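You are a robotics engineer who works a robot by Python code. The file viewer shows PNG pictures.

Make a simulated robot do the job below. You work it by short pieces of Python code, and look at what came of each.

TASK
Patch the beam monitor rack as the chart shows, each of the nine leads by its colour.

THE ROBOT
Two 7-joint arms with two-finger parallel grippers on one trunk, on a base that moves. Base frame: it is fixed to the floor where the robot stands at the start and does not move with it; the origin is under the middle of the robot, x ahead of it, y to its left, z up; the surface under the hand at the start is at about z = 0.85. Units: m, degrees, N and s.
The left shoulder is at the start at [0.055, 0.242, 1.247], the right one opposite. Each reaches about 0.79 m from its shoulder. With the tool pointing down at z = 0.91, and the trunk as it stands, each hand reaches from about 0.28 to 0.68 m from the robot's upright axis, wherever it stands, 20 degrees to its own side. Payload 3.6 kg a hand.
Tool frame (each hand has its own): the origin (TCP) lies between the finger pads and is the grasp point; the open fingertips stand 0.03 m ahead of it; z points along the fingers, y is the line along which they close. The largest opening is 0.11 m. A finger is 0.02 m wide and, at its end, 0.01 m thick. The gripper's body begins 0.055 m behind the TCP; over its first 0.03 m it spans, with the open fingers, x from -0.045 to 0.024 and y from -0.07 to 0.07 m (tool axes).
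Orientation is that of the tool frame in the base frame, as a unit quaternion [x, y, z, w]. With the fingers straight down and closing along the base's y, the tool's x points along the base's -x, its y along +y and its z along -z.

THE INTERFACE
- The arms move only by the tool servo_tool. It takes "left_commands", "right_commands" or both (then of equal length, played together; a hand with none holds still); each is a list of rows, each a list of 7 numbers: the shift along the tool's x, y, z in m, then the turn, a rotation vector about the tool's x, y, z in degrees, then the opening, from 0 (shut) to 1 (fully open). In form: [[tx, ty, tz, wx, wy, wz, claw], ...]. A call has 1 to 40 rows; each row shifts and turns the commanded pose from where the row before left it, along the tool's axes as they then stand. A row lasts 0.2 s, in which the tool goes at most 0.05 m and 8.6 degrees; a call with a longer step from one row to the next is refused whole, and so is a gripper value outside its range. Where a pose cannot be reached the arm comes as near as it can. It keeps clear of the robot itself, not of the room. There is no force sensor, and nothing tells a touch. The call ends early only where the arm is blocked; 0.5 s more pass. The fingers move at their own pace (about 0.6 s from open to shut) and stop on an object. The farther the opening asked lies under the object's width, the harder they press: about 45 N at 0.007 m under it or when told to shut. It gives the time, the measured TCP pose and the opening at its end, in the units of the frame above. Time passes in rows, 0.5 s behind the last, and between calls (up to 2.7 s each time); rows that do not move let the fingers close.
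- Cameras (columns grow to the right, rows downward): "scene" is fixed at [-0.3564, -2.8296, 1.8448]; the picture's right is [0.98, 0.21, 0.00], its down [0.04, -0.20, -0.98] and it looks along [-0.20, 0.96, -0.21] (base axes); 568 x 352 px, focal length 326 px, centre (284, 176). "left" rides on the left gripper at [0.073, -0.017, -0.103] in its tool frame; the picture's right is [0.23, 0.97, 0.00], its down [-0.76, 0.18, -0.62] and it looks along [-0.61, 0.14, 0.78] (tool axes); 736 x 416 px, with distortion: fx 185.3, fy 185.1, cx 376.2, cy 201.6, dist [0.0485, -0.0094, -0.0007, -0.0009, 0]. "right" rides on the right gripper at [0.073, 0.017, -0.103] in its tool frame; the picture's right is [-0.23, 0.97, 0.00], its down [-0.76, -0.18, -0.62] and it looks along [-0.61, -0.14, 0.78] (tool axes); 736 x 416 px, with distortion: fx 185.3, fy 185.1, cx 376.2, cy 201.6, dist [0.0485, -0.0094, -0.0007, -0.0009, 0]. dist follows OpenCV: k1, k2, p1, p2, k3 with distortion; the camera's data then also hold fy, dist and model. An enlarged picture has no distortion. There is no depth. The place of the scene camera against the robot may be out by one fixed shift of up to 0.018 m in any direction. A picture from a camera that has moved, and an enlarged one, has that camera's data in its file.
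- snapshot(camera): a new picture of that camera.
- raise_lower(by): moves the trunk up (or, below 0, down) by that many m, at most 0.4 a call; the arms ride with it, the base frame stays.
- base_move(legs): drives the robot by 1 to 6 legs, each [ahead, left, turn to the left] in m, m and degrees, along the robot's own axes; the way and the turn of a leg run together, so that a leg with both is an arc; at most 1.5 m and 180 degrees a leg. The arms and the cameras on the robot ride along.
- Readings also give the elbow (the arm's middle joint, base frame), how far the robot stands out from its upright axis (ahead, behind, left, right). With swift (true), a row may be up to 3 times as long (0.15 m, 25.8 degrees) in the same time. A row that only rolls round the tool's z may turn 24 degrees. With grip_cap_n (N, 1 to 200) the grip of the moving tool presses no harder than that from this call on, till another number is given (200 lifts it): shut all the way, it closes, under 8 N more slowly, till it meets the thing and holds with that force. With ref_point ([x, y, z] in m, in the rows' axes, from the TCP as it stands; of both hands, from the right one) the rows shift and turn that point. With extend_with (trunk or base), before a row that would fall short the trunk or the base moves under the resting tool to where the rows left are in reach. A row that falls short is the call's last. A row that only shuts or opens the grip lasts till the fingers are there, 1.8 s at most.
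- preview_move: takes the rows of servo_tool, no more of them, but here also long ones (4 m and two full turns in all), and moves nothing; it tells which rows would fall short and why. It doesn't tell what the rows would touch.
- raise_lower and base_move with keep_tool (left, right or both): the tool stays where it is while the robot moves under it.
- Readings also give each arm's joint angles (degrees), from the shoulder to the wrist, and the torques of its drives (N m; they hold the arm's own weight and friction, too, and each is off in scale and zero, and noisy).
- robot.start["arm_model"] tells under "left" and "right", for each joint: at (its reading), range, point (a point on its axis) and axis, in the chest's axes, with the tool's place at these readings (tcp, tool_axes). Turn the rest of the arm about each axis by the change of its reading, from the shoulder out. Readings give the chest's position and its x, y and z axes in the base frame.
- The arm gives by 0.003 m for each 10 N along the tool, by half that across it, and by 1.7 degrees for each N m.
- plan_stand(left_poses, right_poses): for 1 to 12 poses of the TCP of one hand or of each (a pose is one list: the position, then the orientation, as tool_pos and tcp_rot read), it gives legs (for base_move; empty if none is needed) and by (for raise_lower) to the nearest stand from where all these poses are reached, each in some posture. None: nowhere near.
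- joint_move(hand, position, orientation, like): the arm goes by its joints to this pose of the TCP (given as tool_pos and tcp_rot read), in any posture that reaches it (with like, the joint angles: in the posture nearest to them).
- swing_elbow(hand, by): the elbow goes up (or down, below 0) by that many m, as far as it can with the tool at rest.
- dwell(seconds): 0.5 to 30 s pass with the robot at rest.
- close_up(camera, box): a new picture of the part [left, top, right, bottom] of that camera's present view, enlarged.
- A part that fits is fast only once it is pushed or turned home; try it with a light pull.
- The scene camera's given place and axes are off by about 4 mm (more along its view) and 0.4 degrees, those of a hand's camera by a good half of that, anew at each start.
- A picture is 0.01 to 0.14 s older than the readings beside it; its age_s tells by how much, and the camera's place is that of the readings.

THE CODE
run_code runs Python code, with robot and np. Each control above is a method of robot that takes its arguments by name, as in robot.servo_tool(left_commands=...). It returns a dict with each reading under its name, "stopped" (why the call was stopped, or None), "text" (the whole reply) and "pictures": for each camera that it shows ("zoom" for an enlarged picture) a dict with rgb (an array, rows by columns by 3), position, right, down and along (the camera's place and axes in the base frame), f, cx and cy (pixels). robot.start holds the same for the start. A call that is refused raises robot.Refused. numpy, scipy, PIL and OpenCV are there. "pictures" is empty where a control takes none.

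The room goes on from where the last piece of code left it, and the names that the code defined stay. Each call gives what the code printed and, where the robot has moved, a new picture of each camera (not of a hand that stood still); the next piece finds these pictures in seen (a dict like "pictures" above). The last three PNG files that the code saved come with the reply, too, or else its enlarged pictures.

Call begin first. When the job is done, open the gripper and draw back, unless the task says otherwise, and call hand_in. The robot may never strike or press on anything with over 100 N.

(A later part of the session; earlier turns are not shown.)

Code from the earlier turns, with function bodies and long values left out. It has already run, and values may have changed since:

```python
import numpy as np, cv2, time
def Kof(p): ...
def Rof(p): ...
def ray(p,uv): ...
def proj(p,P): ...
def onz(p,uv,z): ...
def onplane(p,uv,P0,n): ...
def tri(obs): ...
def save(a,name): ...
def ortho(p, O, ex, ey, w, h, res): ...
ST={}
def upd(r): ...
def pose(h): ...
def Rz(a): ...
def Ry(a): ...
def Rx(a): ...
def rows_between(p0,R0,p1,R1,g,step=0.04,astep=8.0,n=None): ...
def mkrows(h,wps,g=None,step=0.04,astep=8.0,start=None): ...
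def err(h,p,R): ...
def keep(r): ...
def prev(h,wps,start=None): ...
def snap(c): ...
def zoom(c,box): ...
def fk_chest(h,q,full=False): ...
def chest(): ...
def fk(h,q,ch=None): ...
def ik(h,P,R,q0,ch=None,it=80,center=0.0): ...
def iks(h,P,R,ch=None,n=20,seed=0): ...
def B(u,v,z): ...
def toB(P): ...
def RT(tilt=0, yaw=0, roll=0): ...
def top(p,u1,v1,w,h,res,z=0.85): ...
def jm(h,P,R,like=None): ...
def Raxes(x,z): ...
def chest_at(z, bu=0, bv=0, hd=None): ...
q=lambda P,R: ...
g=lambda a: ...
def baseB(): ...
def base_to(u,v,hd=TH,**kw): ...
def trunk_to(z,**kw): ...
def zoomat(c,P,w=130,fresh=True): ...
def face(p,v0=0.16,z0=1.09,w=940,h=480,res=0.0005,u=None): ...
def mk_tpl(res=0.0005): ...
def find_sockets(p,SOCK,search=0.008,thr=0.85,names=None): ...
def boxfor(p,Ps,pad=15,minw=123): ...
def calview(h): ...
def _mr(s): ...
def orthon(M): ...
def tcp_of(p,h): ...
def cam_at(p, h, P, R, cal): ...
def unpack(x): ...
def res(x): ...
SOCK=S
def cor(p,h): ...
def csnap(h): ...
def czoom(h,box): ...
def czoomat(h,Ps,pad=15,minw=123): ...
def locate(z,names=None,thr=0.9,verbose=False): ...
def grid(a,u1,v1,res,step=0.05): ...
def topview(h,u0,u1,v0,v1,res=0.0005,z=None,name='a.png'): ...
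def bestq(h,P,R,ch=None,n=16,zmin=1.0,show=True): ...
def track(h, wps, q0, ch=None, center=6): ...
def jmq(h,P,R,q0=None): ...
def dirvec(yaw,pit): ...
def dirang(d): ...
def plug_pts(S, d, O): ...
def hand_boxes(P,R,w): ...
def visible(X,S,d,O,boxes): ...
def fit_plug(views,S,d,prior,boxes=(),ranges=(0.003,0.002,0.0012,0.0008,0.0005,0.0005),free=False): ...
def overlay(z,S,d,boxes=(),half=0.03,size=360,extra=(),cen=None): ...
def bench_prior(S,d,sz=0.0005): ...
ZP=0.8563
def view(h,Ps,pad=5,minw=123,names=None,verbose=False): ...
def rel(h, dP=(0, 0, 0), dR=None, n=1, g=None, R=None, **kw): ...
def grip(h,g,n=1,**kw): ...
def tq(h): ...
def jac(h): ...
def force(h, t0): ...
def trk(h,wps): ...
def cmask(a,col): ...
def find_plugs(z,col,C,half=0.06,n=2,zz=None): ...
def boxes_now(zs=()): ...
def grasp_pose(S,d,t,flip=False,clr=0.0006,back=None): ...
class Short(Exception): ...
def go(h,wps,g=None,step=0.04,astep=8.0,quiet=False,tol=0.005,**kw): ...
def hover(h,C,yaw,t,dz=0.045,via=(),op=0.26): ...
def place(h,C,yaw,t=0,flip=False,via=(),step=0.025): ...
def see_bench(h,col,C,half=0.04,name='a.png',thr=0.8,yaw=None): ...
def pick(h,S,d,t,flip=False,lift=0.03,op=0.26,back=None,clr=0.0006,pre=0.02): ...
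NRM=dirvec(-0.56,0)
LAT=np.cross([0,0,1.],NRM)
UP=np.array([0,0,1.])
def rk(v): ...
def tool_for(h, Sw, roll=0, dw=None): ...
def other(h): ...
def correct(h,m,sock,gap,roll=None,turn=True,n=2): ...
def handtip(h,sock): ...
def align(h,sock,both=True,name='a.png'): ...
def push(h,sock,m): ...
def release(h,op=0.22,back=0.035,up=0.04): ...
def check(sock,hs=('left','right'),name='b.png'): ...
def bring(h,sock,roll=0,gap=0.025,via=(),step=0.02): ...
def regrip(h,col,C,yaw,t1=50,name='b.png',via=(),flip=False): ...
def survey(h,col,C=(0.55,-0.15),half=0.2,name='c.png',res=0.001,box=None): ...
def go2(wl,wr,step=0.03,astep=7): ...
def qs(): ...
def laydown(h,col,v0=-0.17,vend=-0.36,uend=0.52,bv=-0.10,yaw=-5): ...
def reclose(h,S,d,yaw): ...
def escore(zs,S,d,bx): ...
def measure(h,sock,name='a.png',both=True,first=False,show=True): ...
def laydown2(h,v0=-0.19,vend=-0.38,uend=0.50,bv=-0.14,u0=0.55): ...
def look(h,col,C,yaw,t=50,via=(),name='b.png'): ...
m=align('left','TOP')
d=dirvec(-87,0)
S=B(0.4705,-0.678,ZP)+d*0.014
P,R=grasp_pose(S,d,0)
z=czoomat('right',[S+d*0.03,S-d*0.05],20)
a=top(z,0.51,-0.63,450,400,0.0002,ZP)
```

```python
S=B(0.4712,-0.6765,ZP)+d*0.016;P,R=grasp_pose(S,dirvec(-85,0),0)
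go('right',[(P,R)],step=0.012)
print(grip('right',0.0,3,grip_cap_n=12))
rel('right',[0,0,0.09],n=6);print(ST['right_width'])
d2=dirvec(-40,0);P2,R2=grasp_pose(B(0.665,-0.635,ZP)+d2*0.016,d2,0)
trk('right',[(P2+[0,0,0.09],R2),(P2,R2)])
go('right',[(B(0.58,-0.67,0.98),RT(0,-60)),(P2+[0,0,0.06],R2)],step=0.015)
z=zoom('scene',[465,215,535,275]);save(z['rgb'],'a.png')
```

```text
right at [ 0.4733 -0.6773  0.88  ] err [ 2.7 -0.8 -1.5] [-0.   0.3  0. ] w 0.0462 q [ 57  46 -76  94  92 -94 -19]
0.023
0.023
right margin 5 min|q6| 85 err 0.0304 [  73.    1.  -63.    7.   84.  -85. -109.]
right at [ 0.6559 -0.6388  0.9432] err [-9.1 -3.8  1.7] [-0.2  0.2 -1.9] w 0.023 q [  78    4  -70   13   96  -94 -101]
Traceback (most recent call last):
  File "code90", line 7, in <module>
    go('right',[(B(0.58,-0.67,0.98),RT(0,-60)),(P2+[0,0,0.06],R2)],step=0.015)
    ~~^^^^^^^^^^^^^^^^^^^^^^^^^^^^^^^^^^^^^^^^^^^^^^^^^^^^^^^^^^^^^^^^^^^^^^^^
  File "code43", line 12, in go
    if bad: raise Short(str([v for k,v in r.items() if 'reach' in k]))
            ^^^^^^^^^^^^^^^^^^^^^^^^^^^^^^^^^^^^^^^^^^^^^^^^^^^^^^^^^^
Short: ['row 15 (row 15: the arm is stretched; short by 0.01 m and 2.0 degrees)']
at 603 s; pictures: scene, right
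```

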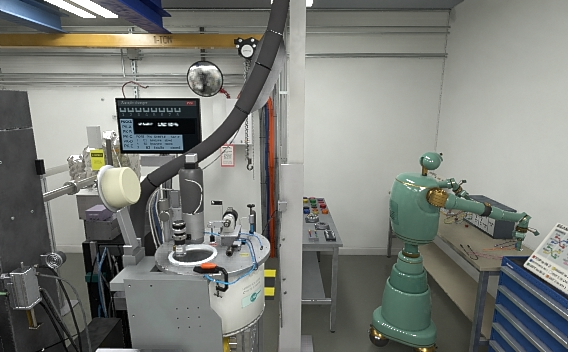

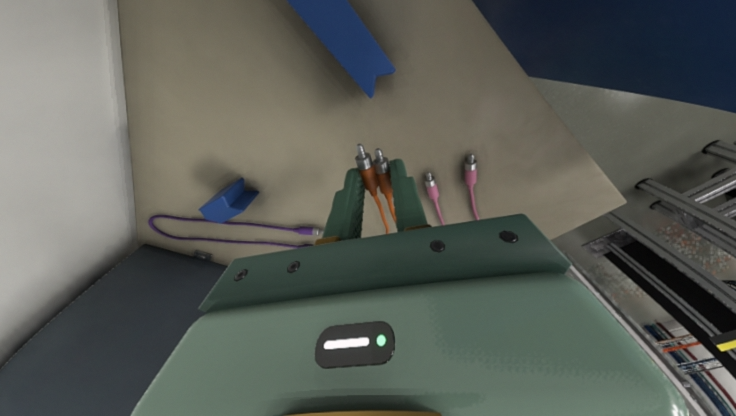

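```python
d2=dirvec(-35,0);P2,R2=grasp_pose(B(0.66,-0.60,ZP)+d2*0.016,d2,0)
go('right',[(B(0.62,-0.61,0.96),R2)],step=0.015)
base_to(0.055,-0.42);trunk_to(1.23)
r=trk('right',[(P2+[0,0,0.05],R2),(P2,R2)]);assert r[2]<0.002
go('right',[(P2+[0,0,0.04],R2),(P2+[0,0,0.0005],R2)],step=0.012)
grip('right',0.3,grip_cap_n=200);grip('right',0.5)
go('right',[(P2+[0,0,0.05],R2),(B(0.50,-0.57,1.04),RT(35,0))],step=0.02);grip('right',0)
c,a=topview('right',0.34,0.76,-0.76,-0.38,0.0006,z=0.854,name='a.png')
```

```text
right at [ 0.6194 -0.6085  0.9616] err [-0.6  1.5  1.6] [ 0.1 -0.2 -0.1] w 0.023 q [  71   17  -64   52   96 -109  -80]
base None [ 0.054 -0.42  11.4  ]
trunk None [0.1817, -0.3908, 1.2288]
right margin 36 min|q6| 111 err 0.0001 [  66.   13.  -53.   50.   85. -111.  -83.]
right at [ 0.6593 -0.599   0.8809] err [-0.7  1.  -1.1] [ 0.1 -0.1 -0.1] w 0.023 q [  66   13  -53   50   85 -110  -82]
right at [ 0.5003 -0.5723  1.0422] err [ 0.3 -2.3  2.2] [-0.   0.1  0.1] w 0.0553 q [  62   38  -59  133   88 -134  -58]
at 616 s; pictures: scene, right, left, a.png
```

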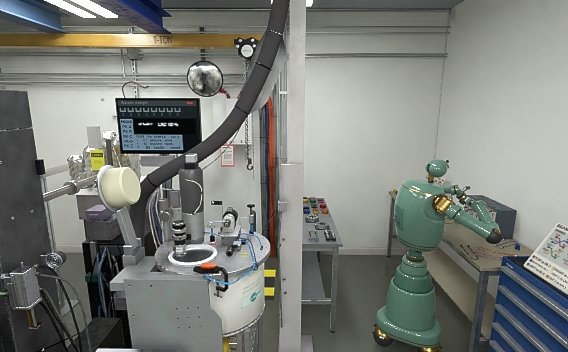

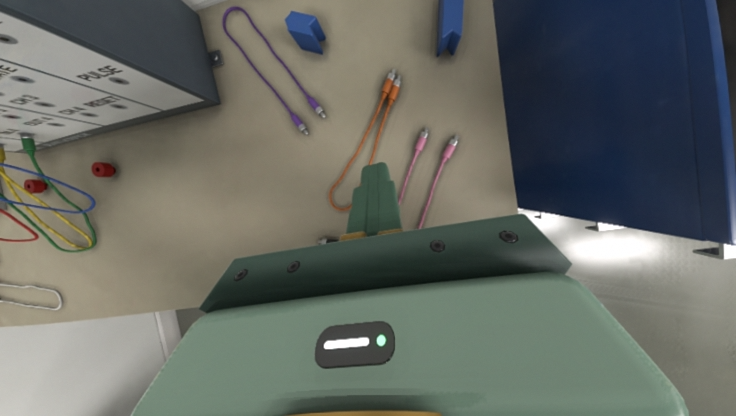

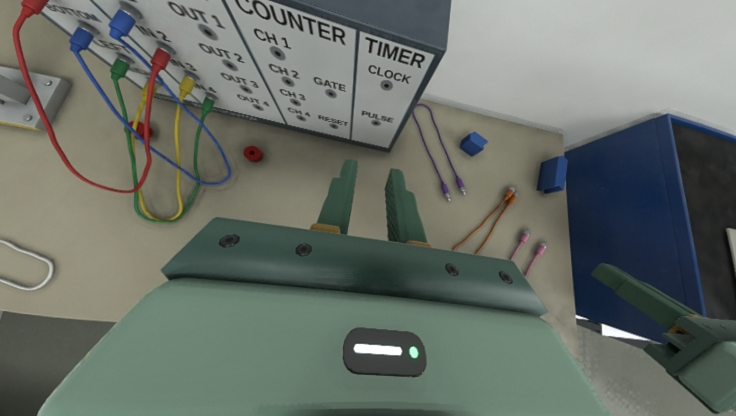

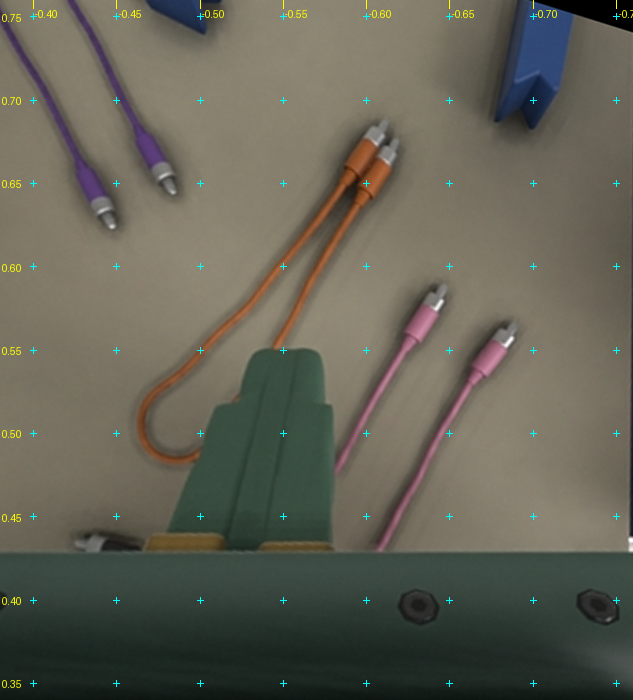

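```python
base_to(0.02,-0.44)
S_,d_=look('right','pink',(0.55,-0.676),-35,via=[(B(0.52,-0.64,0.98),RT(50,-25))])
pick('right',S_,d_,50,lift=0.04)
go('right',[(B(0.55,-0.65,1.0),RT(50,-25)),(B(0.54,-0.61,1.08),RT(45,-10))],step=0.015)
box=[460,205,540,285]
z1=zoom('scene',box)
trunk_to(1.35)
z2=zoom('scene',box);save(np.hstack([z1['rgb'],z2['rgb']]),'a.png');qs()
```

```text
base None [ 0.019 -0.44  12.1  ]
pink shoulder [ 0.5582 -0.6818  0.8561] yaw -38.8 score 1.37 [56] rms 0.81 nsock 0
pick right err [ 0.5  2.  -0. ] force [ 0.6 -0.7  2.9] width 0.0099
right at [ 0.5422 -0.6114  1.08  ] err [ 2.2 -1.4  0. ] [-0.1  0.2 -0.2] w 0.0104 q [  66   35  -57  123   78 -134  -60]
trunk None [0.1266, -0.4221, 1.3512]
{'left': (array([ 0.504, -0.261,  1.227]), array([  77,   47,  -73,  130,   72, -109,  -69]), array([0.28, 0.02, 1.3 ])), 'right': (array([ 0.542, -0.609,  1.2  ]), array([  73,   38,  -70,  117,   75, -118,  -63]), array([ 0.31, -0.86,  1.27]))}
at 628 s; pictures: scene, right, left, b.png, a.png
```

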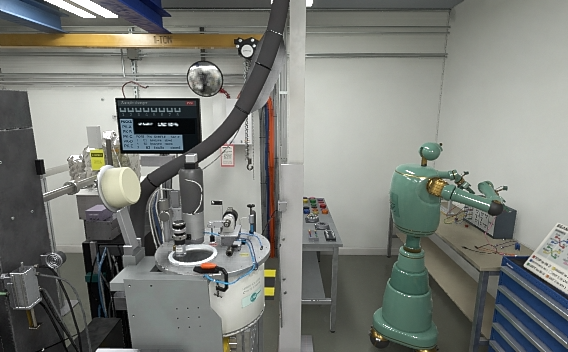

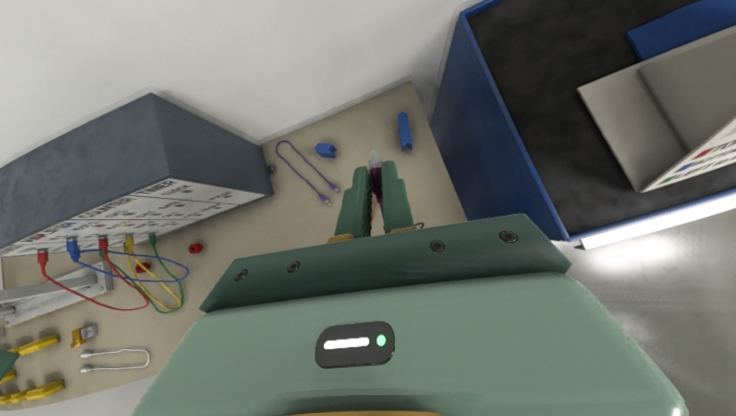

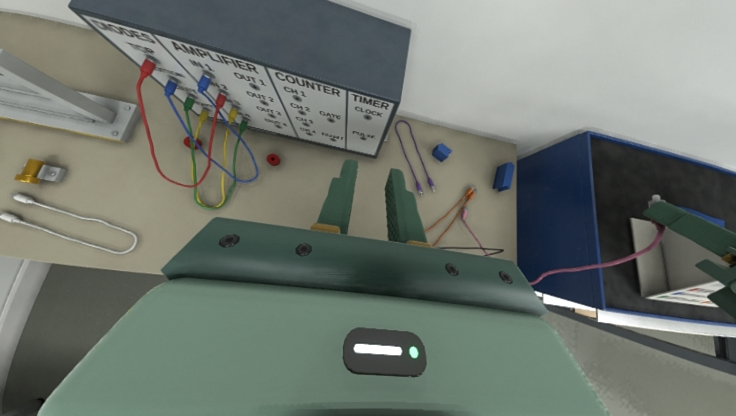

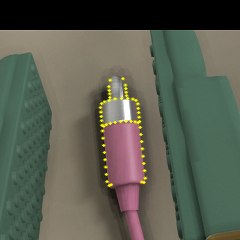

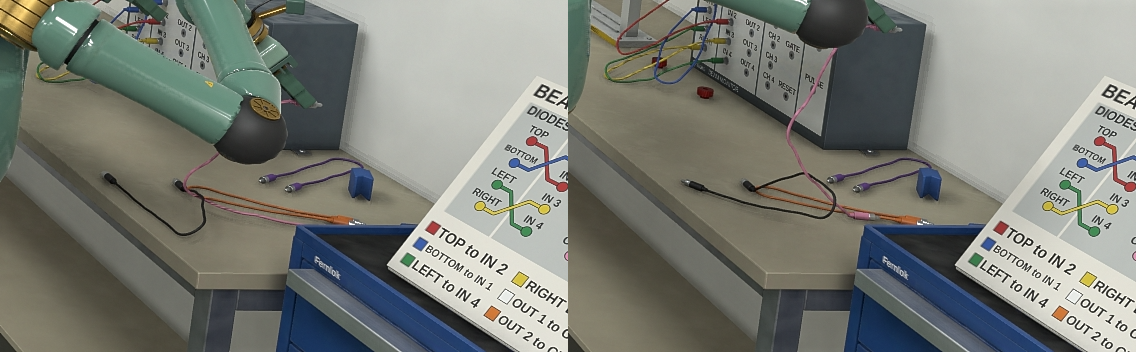

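```python
go('right',[(B(0.51,-0.60,1.23),RT(45,0))],step=0.012)
z1=zoom('scene',box)
trunk_to(1.43)
z2=zoom('scene',box);save(np.hstack([z1['rgb'],z2['rgb']]),'a.png')
```

```text
right at [ 0.5094 -0.6017  1.2328] err [-0.6 -1.7  2.8] [-0.2 -0.5 -0.2] w 0.0104 q [  76   42  -68  126   80 -117  -69]
trunk None [0.1177, -0.4241, 1.4295]
at 632 s; pictures: scene, right, left, a.png
```

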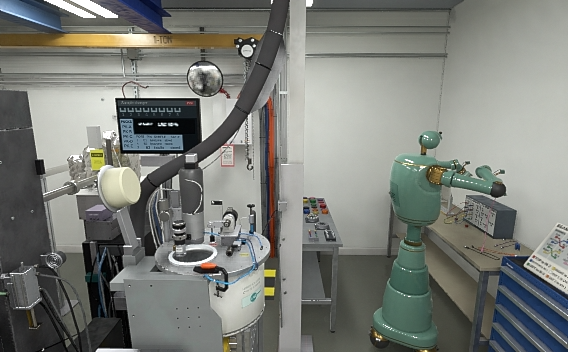

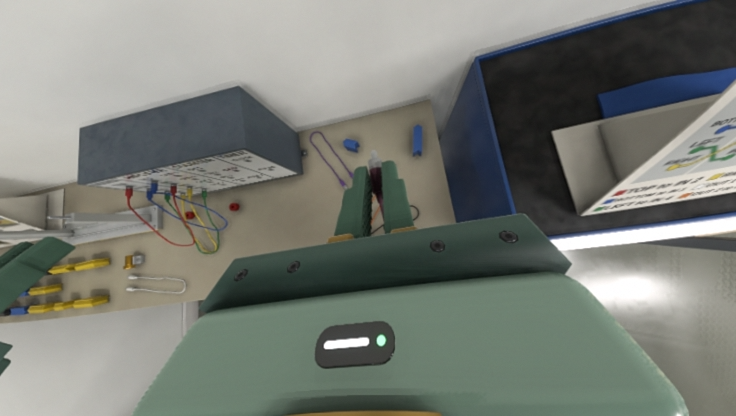

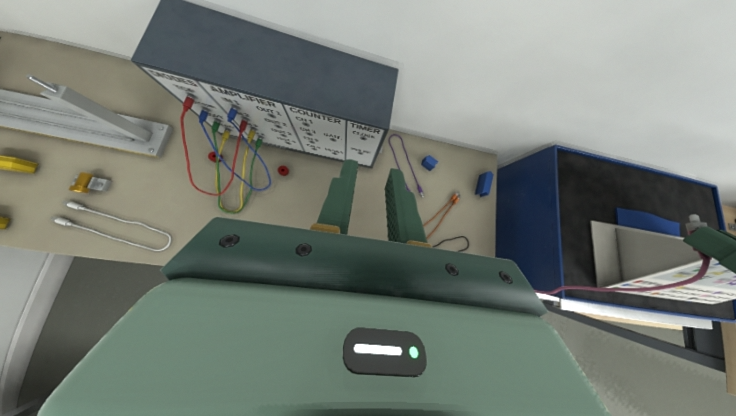

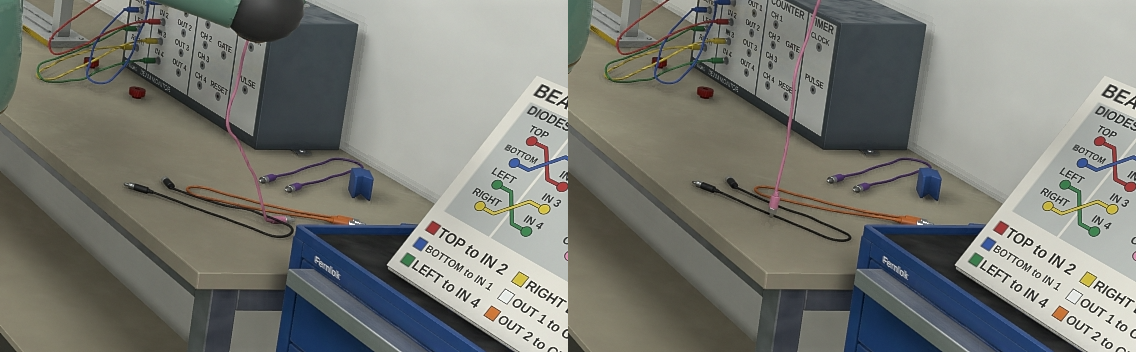

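```python
def laydown2(h,v0=-0.22,bv=-0.17,u0=0.61):
    zt=pose(h)[0][2];R=RT(50,0)
    base_to(0.02,bv)
    go(h,[(B(u0,v0,zt),R)],step=0.010,quiet=True)
    robot.dwell(seconds=3)
    trunk_to(ST['chest position'][2]-(zt-1.283))
    box=[425,165,525,265];z1=zoom('scene',box)
    go(h,[(B(u0-0.04,v0-0.01,1.20),R),(B(u0-0.08,v0-0.02,1.14),R)],step=0.015,quiet=True)
    trunk_to(1.28)
    go(h,[(B(0.52,v0-0.08,0.96),R)],step=0.015,quiet=True)
    z2=zoom('scene',box);save(np.hstack([z1['rgb'],z2['rgb']]),'a.png')
trunk_to(1.49)
laydown2('right')
go('left',[(B(0.50,-0.06,1.12),RT(50,0))])
L=survey('left','pink',(0.55,-0.25),0.17)
```

```text
trunk None [0.1149, -0.4249, 1.4895]
base None [ 0.025 -0.168 11.6  ]
trunk None [0.0667, -0.1609, 1.4006]
trunk None [0.0865, -0.1568, 1.2812]
left at [ 0.4994 -0.0592  1.1202] err [-0.6  0.8  0.2] [ 0.  -0.  -0.1] w 0.0244 q [  78   35  -80  129   69 -119  -55]
pink [(array([ 0.568, -0.208]), -18, 1.33), (array([ 0.505, -0.366]), -30, 0.83), (array([ 0.483, -0.355]), 156, 0.82)]
at 655 s; pictures: scene, right, left, a.png, c.png
```

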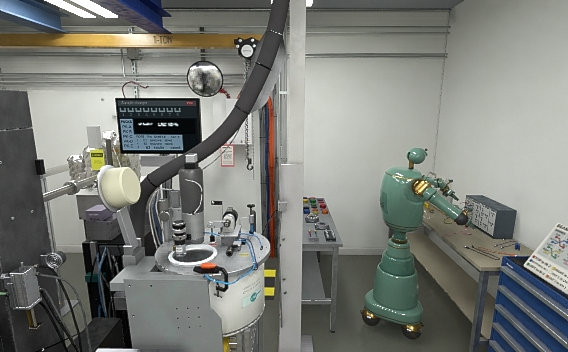

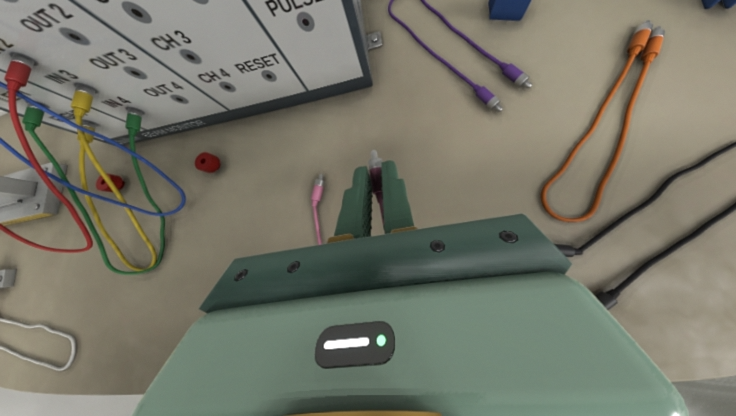

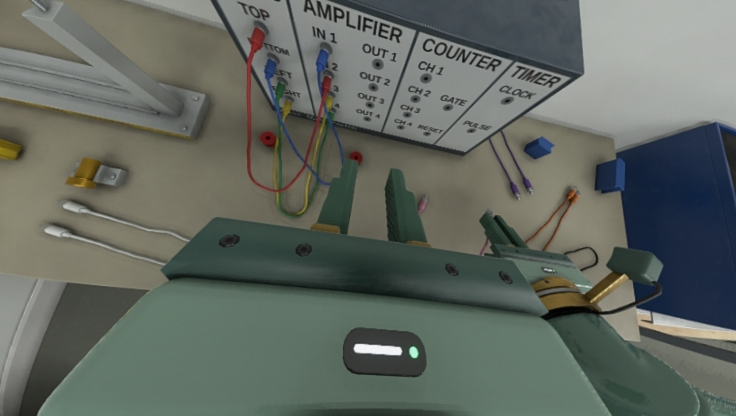

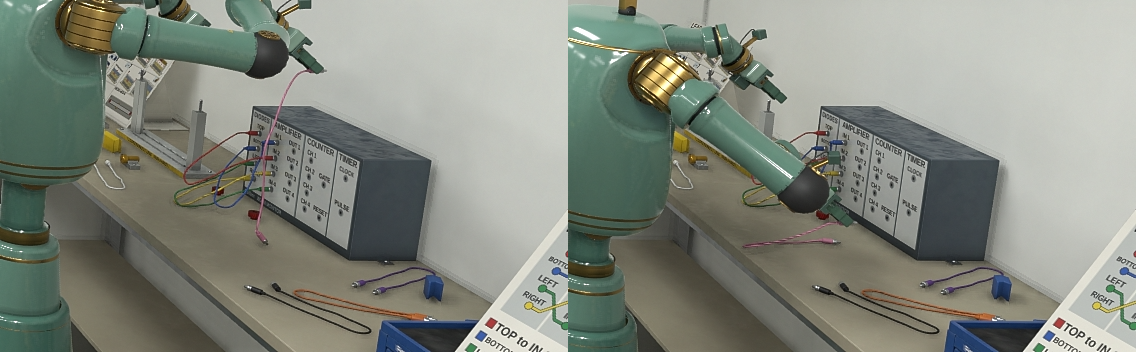

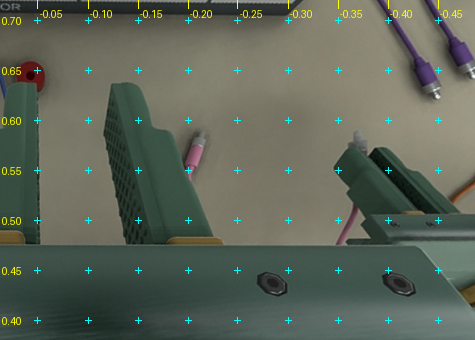

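```python
go('right',[(B(0.54,-0.385,0.915),RT(50,-3))],step=0.015)
L=survey('left','pink',(0.57,-0.21),0.07,name=None)
C=toB(L[0][0]-L[0][1]*0.016)[:2];yw=dirang(L[0][1])[0]
assert C[1]>-0.24 and abs(yw)<50
S_,d_=look('left','pink',C,yw,via=[(B(0.53,C[1]+0.02,1.0),RT(50,yw))])
pick('left',S_,d_,50,lift=0.03)
P,R=tool_for('left',SOCK['OUT4']-NRM*0.05,15)
go2((P-LAT*0.05+UP*0.03,R),(B(0.57,-0.31,0.98),RT(52,8)),step=0.02)
bring('left','OUT4',15)
go('right',[(B(0.60,-0.28,0.97),RT(52,8))],step=0.02)
m=align('left','OUT4');qs()
```

```text
right at [ 0.5388 -0.3833  0.9145] err [-1.2  1.7 -0.5] [-0.   0.1 -0.3] w 0.0104 q [ 53  45 -84 107  24 -76 -72]
pink [(array([ 0.58 , -0.195]), 0, 0.78)]
pink shoulder [ 0.5872 -0.1961  0.8561] yaw -11.9 score 1.34 [55] rms 0.69 nsock 1
pink shoulder [ 0.5878 -0.1962  0.8561] yaw -11.6 score 1.34 [55] rms 0.68 nsock 2
pick left err [0.5 0.4 0.2] force [-1.7  0.7  1.9] width 0.0103
left at [ 0.6503 -0.0579  0.927 ] err [ 0.5 -1.1  0.7] [-0.1  0.1  0. ] w 0.0103 q [  74   16 -102   73   41  -76  -80]
right at [ 0.6003 -0.2809  0.9704] err [ 0.3 -0.9  0.4] [ 0.1 -0.  -0. ] w 0.0104 q [ 63  31 -84  98  32 -71 -86]
left OUT4 tip(in,left,up) mm [-16.1  -1.1   0.1] yaw -0.4 pitch 1.4 held [ 5.8 -0.  38.5] sc [1.  0.8] nsock [7, 10]
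left OUT4 tip(in,left,up) mm [-3.9 -0.5  0. ] yaw -0.1 pitch 0.1 held [ 5.8 -0.  38.5] sc [0.81 0.56] nsock [7, 9]
{'left': (array([ 0.666, -0.058,  0.928]), array([  74,   15, -102,   68,   43,  -73,  -84]), array([0.36, 0.12, 1.17])), 'right': (array([ 0.6  , -0.281,  0.97 ]), array([ 63,  32, -84,  98,  32, -71, -86]), array([ 0.31, -0.55,  1.14]))}
at 669 s; pictures: scene, right, left, b.png, a.png
```

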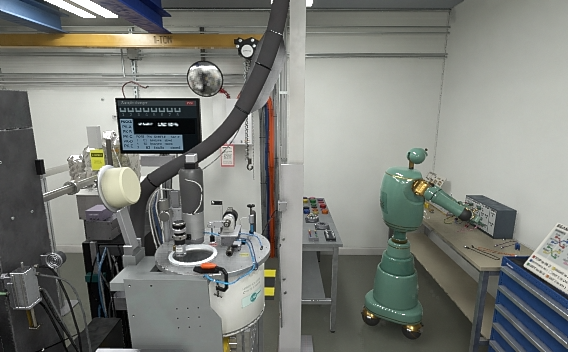

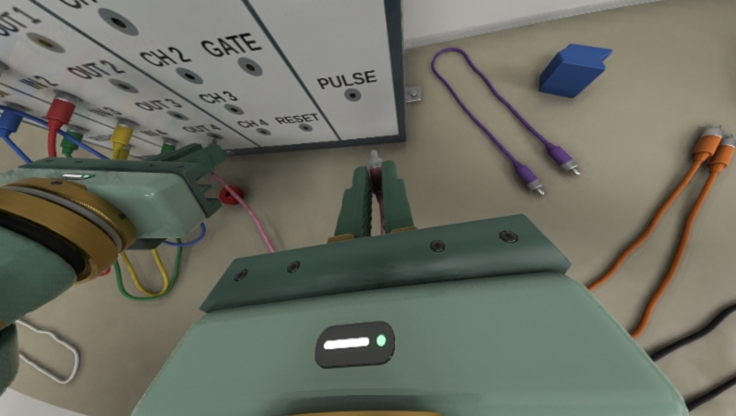

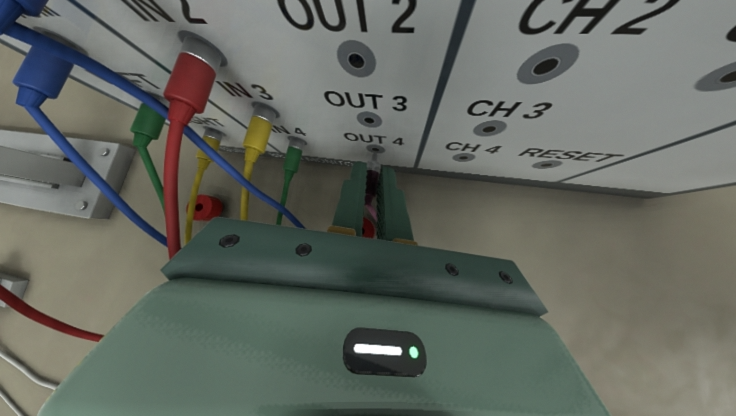

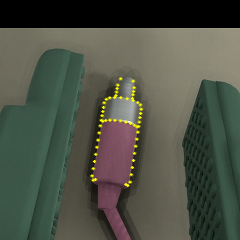

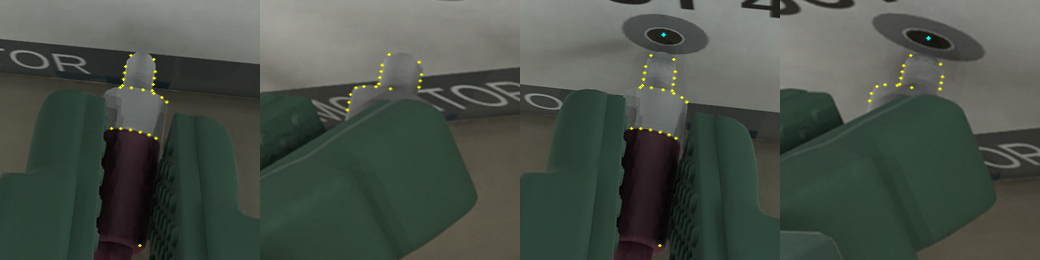

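```python
push('left','OUT4',m);release('left',op=0.2)
check('OUT4')
go('left',[(B(0.58,-0.06,1.06),RT(50,0)),(B(0.60,0.04,1.085),RT(52,-8))],step=0.025)
base_to(0.02,-0.09,keep_tool='both')
bring('right','CH2',20)
m=align('right','CH2')
```

```text
[-1.1 -0.2 -0.2] (2.5, array([ 1.1, -0.1,  0.3]), -3) (5.5, array([ 3.1, -0.1,  0.4]), -5) (8.5, array([ 4. , -0.1,  0.3]), -10) (10.5, array([ 5.3, -0.1,  0.3]), -12) (12.5, array([ 8.2, -0.1,  0.2]), -14) (14.5, array([ 9. , -0.1,  0.1]), -15) (16.5, array([ 9. , -0. ,  0.1]), -21)
pull test [ 9.  -0.   0.2] [ 0.2 -0.3  1.5]
check OUT4 [-0.5 -0.3  0.1] [-0.1 -1.6]
left at [0.6    0.0391 1.0854] err [-0.  -0.9  0.4] [0.3 0.2 0.5] w 0.0223 q [ 84  51 -92 111  50 -68 -90]
base None [ 0.022 -0.096 11.8  ]
right at [ 0.6484 -0.1298  1.005 ] err [-0.4 -0.3 -0.6] [ 0.  -0.1  0.2] w 0.0104 q [ 65  19 -76  81  38 -64 -79]
right CH2 tip(in,left,up) mm [-15.7  -1.6   0.9] yaw -0.2 pitch 2.3 held [ 7.3  0.6 38.6] sc [0.99 0.87] nsock [9, 10]
right CH2 tip(in,left,up) mm [-3.7 -0.2  0.8] yaw -0.3 pitch 0.0 held [ 7.3  0.6 38.6] sc [0.82 0.58] nsock [9, 8]
at 686 s; pictures: scene, right, left, b.png, a.png
```

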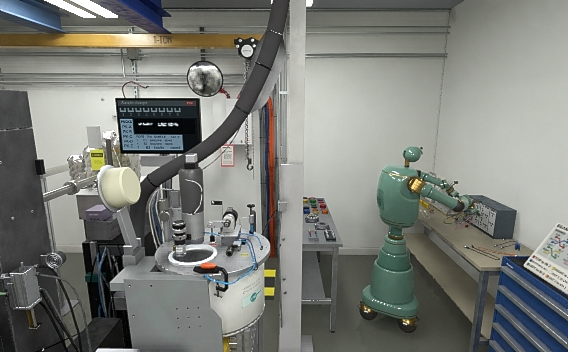

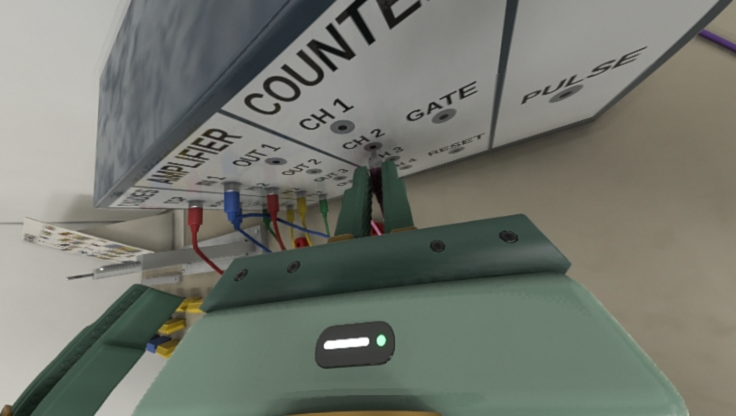

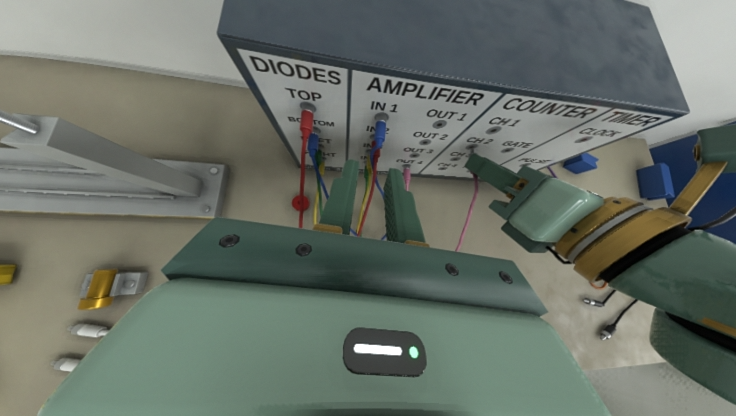

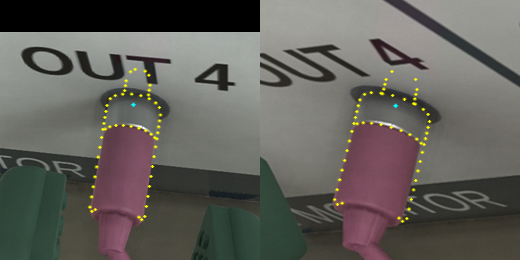

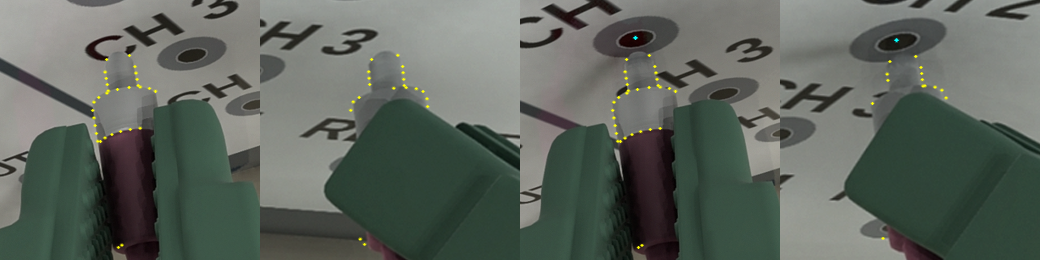

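```python
push('right','CH2',m);release('right');check('CH2')
go2((B(0.50,0.14,1.16),RT(50,0)),(B(0.52,-0.28,1.12),RT(30,0)))
base_to(0.055,-0.24);trunk_to(1.23)
S_,d_=look('right','purple',(0.648,-0.433),-153,t=0,via=[(B(0.55,-0.45,1.05),RT(0,-20)),(B(0.58,-0.45,1.0),RT(0,-95))],name='a.png')
pick('right',S_,d_,0,lift=0.05)
go('right',[(B(0.61,-0.43,1.03),None)],step=0.02)
trunk_to(1.58)
z=zoom('scene',[440,150,550,270]);save(z['rgb'],'c.png');qs()
```

```text
[-1.  -0.1 -1.3] (2.5, array([ 1.1, -0.2, -0.4]), -5) (5.5, array([ 2.6, -0. , -0.7]), -8) (8.5, array([ 4.1, -0.1, -0.4]), -11) (10.5, array([ 5. , -0. , -0.7]), -15) (12.5, array([ 8.6, -0.1, -0.8]), -13) (14.5, array([ 9. , -0.1, -0.8]), -16) (16.5, array([ 9. , -0.1, -0.8]), -18)
pull test [ 9.1 -0.1 -0.8] [ 0.7 -0.5 -1.6]
check CH2 [-0.4 -0.5  0.1] [-2.2 -0.5]
base None [ 0.054 -0.239 11.7  ]
trunk None [0.1395, -0.2137, 1.2296]
purple shoulder [ 0.6312 -0.444   0.8562] yaw -152.9 score 1.27 [58] rms 0.56 nsock 0
pick right err [-0.4  1.6 -0.2] force [0.1 0.  0.8] width 0.0102
right at [ 0.6097 -0.4288  1.0302] err [-0.3  1.2  0.2] [ 0.  -0.1  0. ] w 0.0102 q [ 103   32 -102   80  128 -100   50]
trunk None [0.1028, -0.2208, 1.5809]
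{'left': (array([ 0.533, -0.005,  1.458]), array([ 71,  57, -68, 129,  69, -98, -82]), array([0.26, 0.25, 1.53])), 'right': (array([ 0.611, -0.429,  1.383]), array([  89,   25,  -89,   64,  124, -110,   47]), array([ 0.37, -0.59,  1.58]))}
at 714 s; pictures: scene, right, left, b.png, a.png, c.png
```

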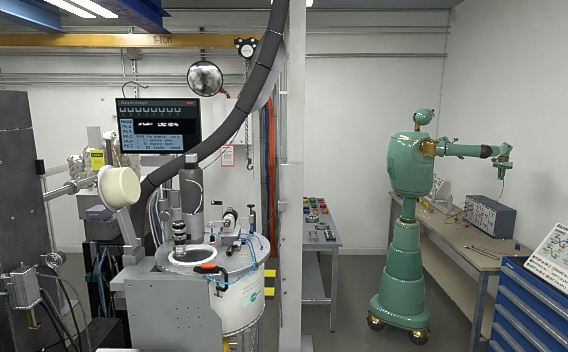

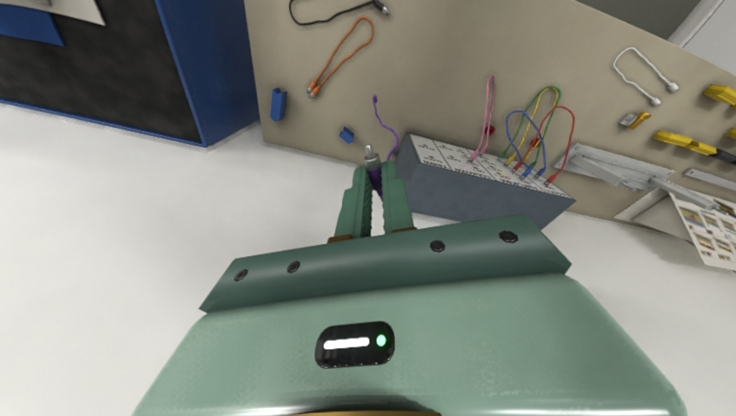

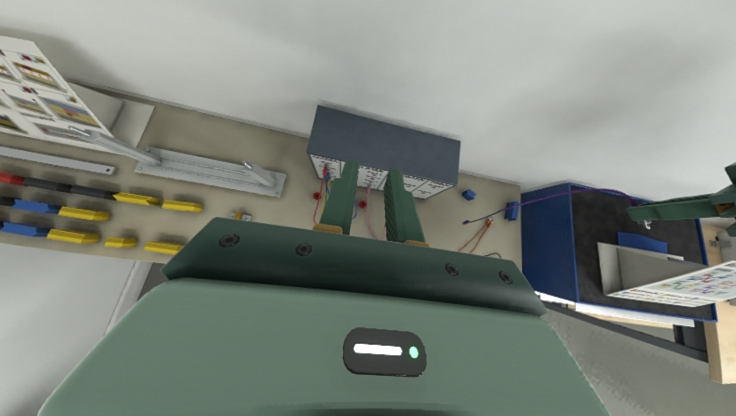

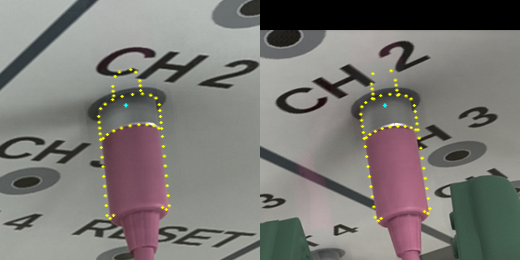

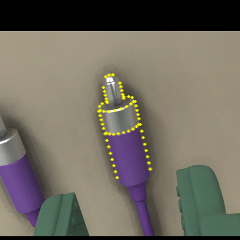

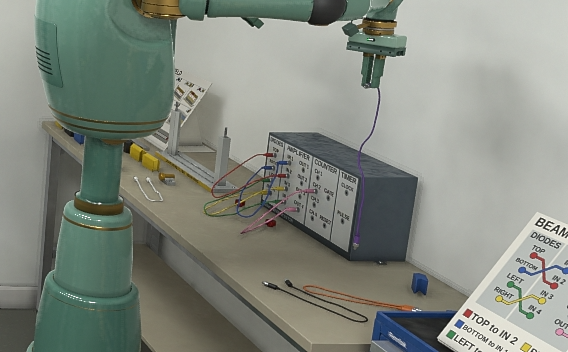

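```python
def laydown0(h,v0=-0.25,bv=-0.17,u0=0.60):
    zt=pose(h)[0][2];R=RT(0,0)
    base_to(0.03,bv)
    go(h,[(B(u0,v0,zt),R)],step=0.010,quiet=True)
    robot.dwell(seconds=3)
    trunk_to(ST['chest position'][2]-(zt-1.285))
    box=[425,165,525,265];z1=zoom('scene',box)
    go(h,[(B(u0-0.04,v0-0.01,1.21),R),(B(u0-0.08,v0-0.02,1.15),R)],step=0.015,quiet=True)
    trunk_to(1.36)
    go(h,[(B(0.52,v0-0.05,1.04),R)],step=0.015,quiet=True)
    trunk_to(1.26)
    z2=zoom('scene',box);save(np.hstack([z1['rgb'],z2['rgb']]),'a.png')
zt=pose('right')[0][2]
go('right',[(B(0.57,-0.43,zt),RT(0,-80)),(B(0.57,-0.42,zt),RT(0,0))],step=0.02,astep=6)
laydown0('right')
go('left',[(B(0.50,-0.08,1.12),RT(50,0))])
L=survey('left','purple',(0.55,-0.27),0.17)
```

```text
right at [ 0.5703 -0.42    1.3834] err [0.3 0.  0.7] [ 0.2 -0.6 -0.3] w 0.0102 q [  74   28  -65   80  119 -130  -86]
base None [ 0.03  -0.171 12.2  ]
trunk None [0.0659, -0.1588, 1.4816]
trunk None [0.0755, -0.1576, 1.3625]
trunk None [0.0967, -0.1532, 1.2568]
left at [ 0.5022 -0.08    1.1202] err [2.2 0.  0.2] [-0.1 -0.1  0.1] w 0.0223 q [  77   29  -74  128   77 -131  -50]
purple [(array([ 0.578, -0.306]), -42, 1.22)]
at 743 s; pictures: scene, right, left, a.png, c.png
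```

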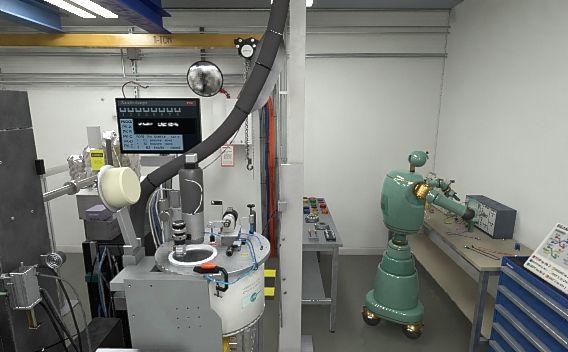

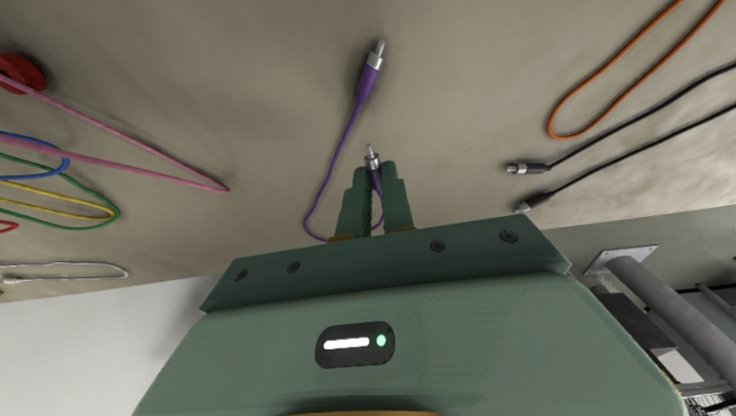

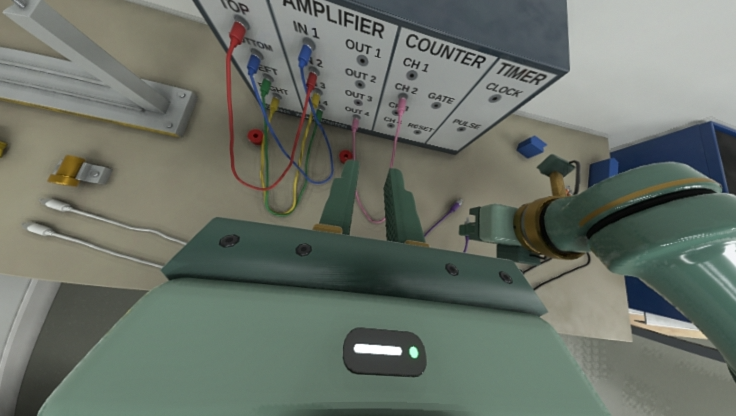

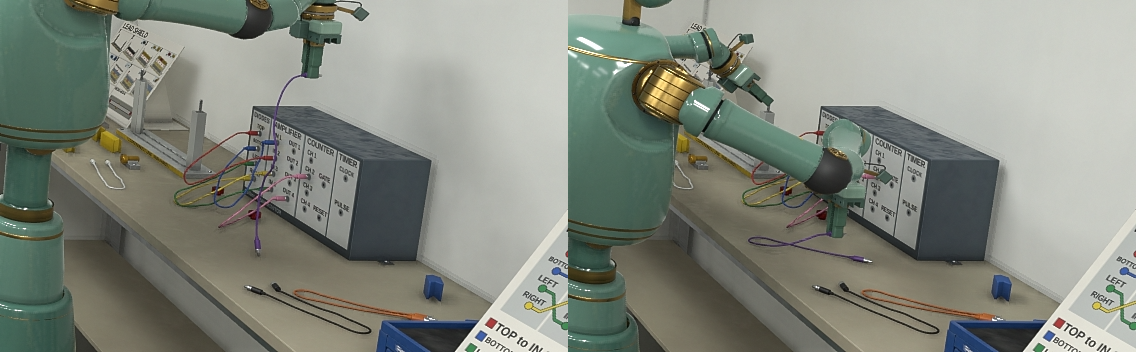

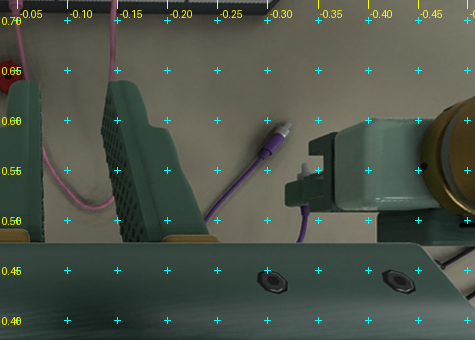

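```python
S_,d_=regrip('right','purple',(0.545,-0.39),-25)
L=survey('left','purple',(0.55,-0.27),0.12,name='c.png')
```

```text
regrip purple [-0.7 -4.2 -0.2] yaw -26.5 score 1.22 [51] rms 0.62
purple [(array([ 0.605, -0.278]), -24, 1.33)]
at 749 s; pictures: scene, right, b.png, c.png
```

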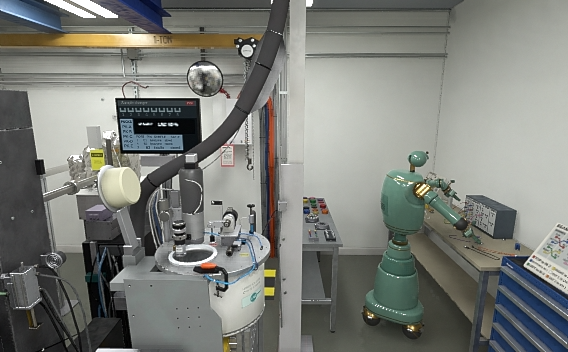

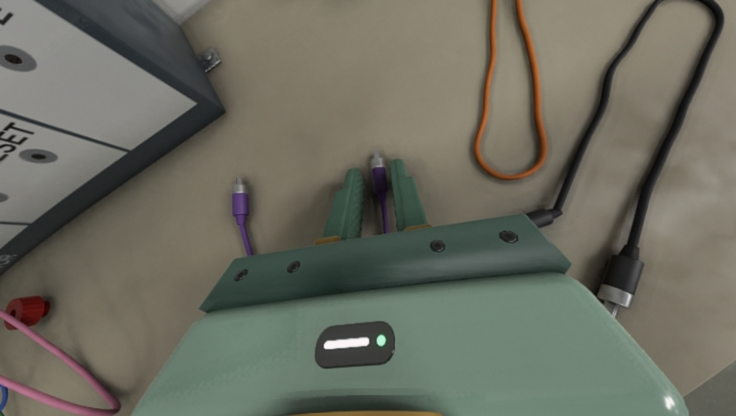

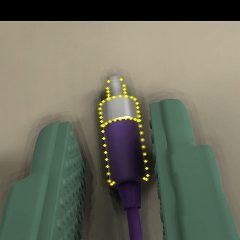

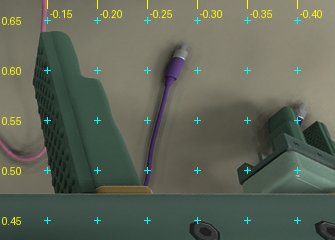

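```python
pick('right',S_,d_,50,lift=0.015,pre=0)
go('right',[(B(0.56,-0.44,0.91),RT(50,-3))],step=0.015)
base_to(0.02,-0.24,keep_tool='right')
L=survey('left','purple',(0.60,-0.28),0.07,name=None)
C=toB(L[0][0]-L[0][1]*0.016)[:2];yw=dirang(L[0][1])[0]
assert C[1]>-0.30 and abs(yw)<50
S_,d_=look('left','purple',C,yw,via=[(B(0.54,C[1]+0.03,1.02),RT(50,yw))])
pick('left',S_,d_,50,lift=0.03)
go2((B(0.56,-0.23,1.02),RT(50,0)),(B(0.55,-0.45,1.02),RT(50,0)))
go2((B(0.55,-0.17,1.16),RT(50,0)),(B(0.55,-0.41,1.16),RT(50,0)))
base_to(0.02,-0.09)
P,R=tool_for('right',SOCK['CH4']-NRM*0.028,38)
go2((B(0.60,0.01,1.075),RT(52,-5)),(P-NRM*0.015-LAT*0.05+UP*0.04,R),step=0.02)
go('right',[(P-LAT*0.012+UP*0.006,R),(P,R)],step=0.012)
m=align('right','CH4')
z=zoom('scene',[430,190,500,240]);save(z['rgb'],'c.png')
```

```text
pick right err [-0.5  2.9 -0.7] force [-1.5  0.9  5. ] width 0.0106
right at [ 0.561  -0.4396  0.9097] err [ 1.   0.4 -0.3] [ 0.2 -0.2  0.1] w 0.0106 q [ 62  54 -91 108  25 -66 -74]
base None [ 0.021 -0.239 11.4  ]
purple [(array([ 0.607, -0.277]), -24, 1.29)]
purple shoulder [ 0.6201 -0.2838  0.8561] yaw -23.2 score 1.19 [55] rms 0.67 nsock 2
pick left err [-1.2  1.   0.9] force [-0.4  0.6  0.8] width 0.0107
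base None [ 0.018 -0.09  12.   ]
right at [ 0.6461 -0.1351  0.922 ] err [ 0.3  0.2 -0.2] [-0.4  0.  -0.3] w 0.0106 q [ 58  22 -76  77  23 -39 -72]
right CH4 tip(in,left,up) mm [-15.7  -0.7   0.5] yaw -0.3 pitch 0.4 held [ 8.3  0.5 40. ] sc [0.95 0.92] nsock [6, 9]
right CH4 tip(in,left,up) mm [-4.4 -0.2  0.6] yaw 0.8 pitch 0.1 held [ 8.4  0.6 39.6] sc [0.73 0.6 ] nsock [7, 9]
at 771 s; pictures: scene, right, left, b.png, a.png, c.png
```

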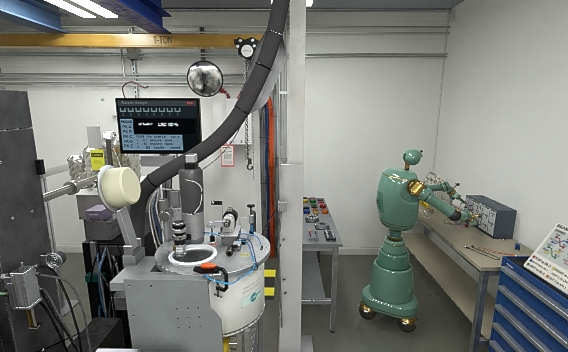

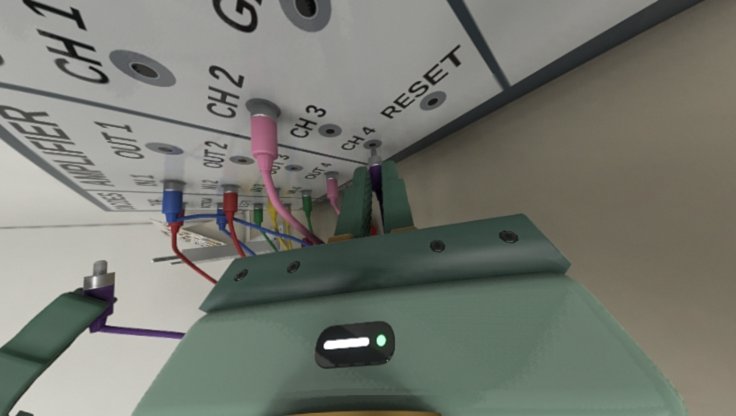

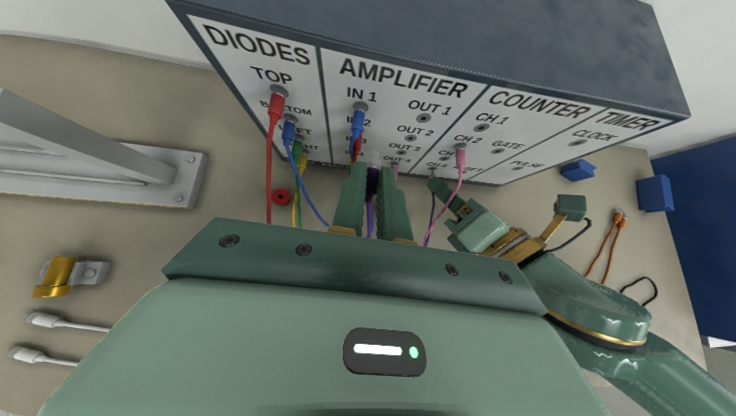

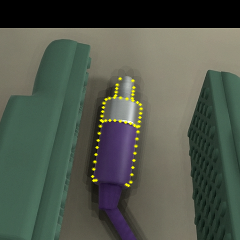

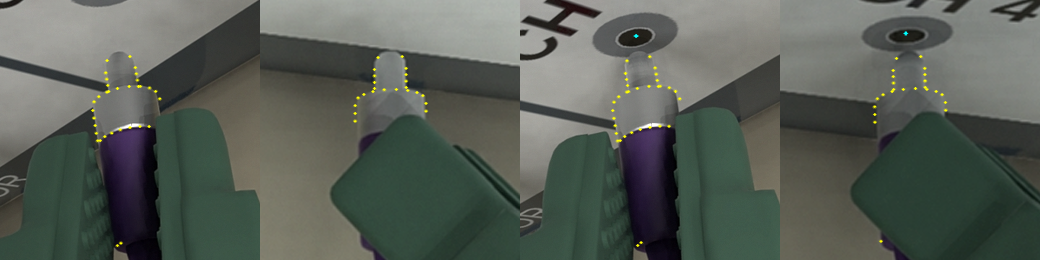

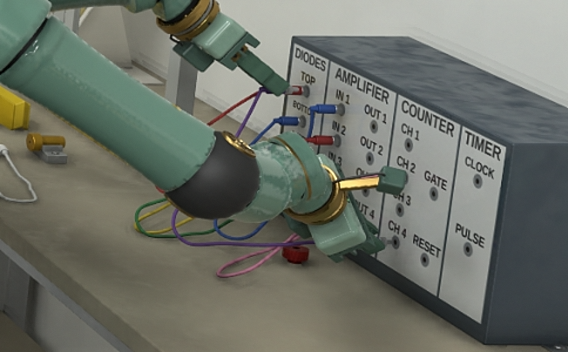

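```python
push('right','CH4',m);release('right',op=0.19)
go('right',[(B(0.60,-0.23,0.97),RT(52,5,-20)),(B(0.61,-0.26,1.02),RT(52,5))],step=0.02)
check('CH4')
base_to(0.02,-0.14,keep_tool='both')
P,R=tool_for('left',SOCK['OUT3']-NRM*0.06,0)
go('left',[(P+UP*0.05,R)],step=0.02)
bring('left','OUT3',0)
m=align('left','OUT3')
z=zoom('scene',[430,190,500,240]);save(z['rgb'],'c.png')
```

```text
[-0.7  0.  -0.1] (2.5, array([ 0.9,  0. , -0.1]), -3) (4.5, array([ 2.2,  0. , -0. ]), -7) (7.5, array([ 3.6, -0.1,  0.1]), -10) (10.5, array([ 4.7, -0.3,  0.2]), -12) (12.5, array([ 8.4, -0.4,  0.4]), -8) (14.5, array([ 8.4, -0.4,  0.4]), -16) (16.5, array([ 8.6, -0.2,  0.2]), -15)
pull test [ 8.6 -0.2  0.3] [-0.6 -1.   1.1]
right at [ 0.6102 -0.2601  1.0218] err [ 0.2 -0.1  1.8] [-0.1  0.1 -0.2] w 0.0204 q [ 75  42 -86 105  45 -74 -86]
check CH4 [-0.6  0.2  0.4] [0.8 0.6]
base None [ 0.018 -0.137 11.8  ]
left at [ 0.6147 -0.0518  1.0163] err [-0.  -0.9 -0.6] [ 0.  -0.   0.4] w 0.0107 q [ 60  22 -64  97  44 -96 -88]
left at [ 0.6485 -0.051   0.9669] err [-1.3  0.3 -0. ] [-0.2 -0.  -0.2] w 0.0107 q [ 60  19 -68  84  37 -80 -94]
left OUT3 tip(in,left,up) mm [-15.7  -0.    1.1] yaw -0.6 pitch 1.9 held [ 7.9  0.1 39.5] sc [0.96 0.7 ] nsock [7, 9]
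left OUT3 tip(in,left,up) mm [-4.2 -0.8 -1.1] yaw -0.2 pitch -0.1 held [ 7.8  0.1 39.7] sc [0.8  0.76] nsock [6, 8]
at 788 s; pictures: scene, right, left, b.png, a.png, c.png
```

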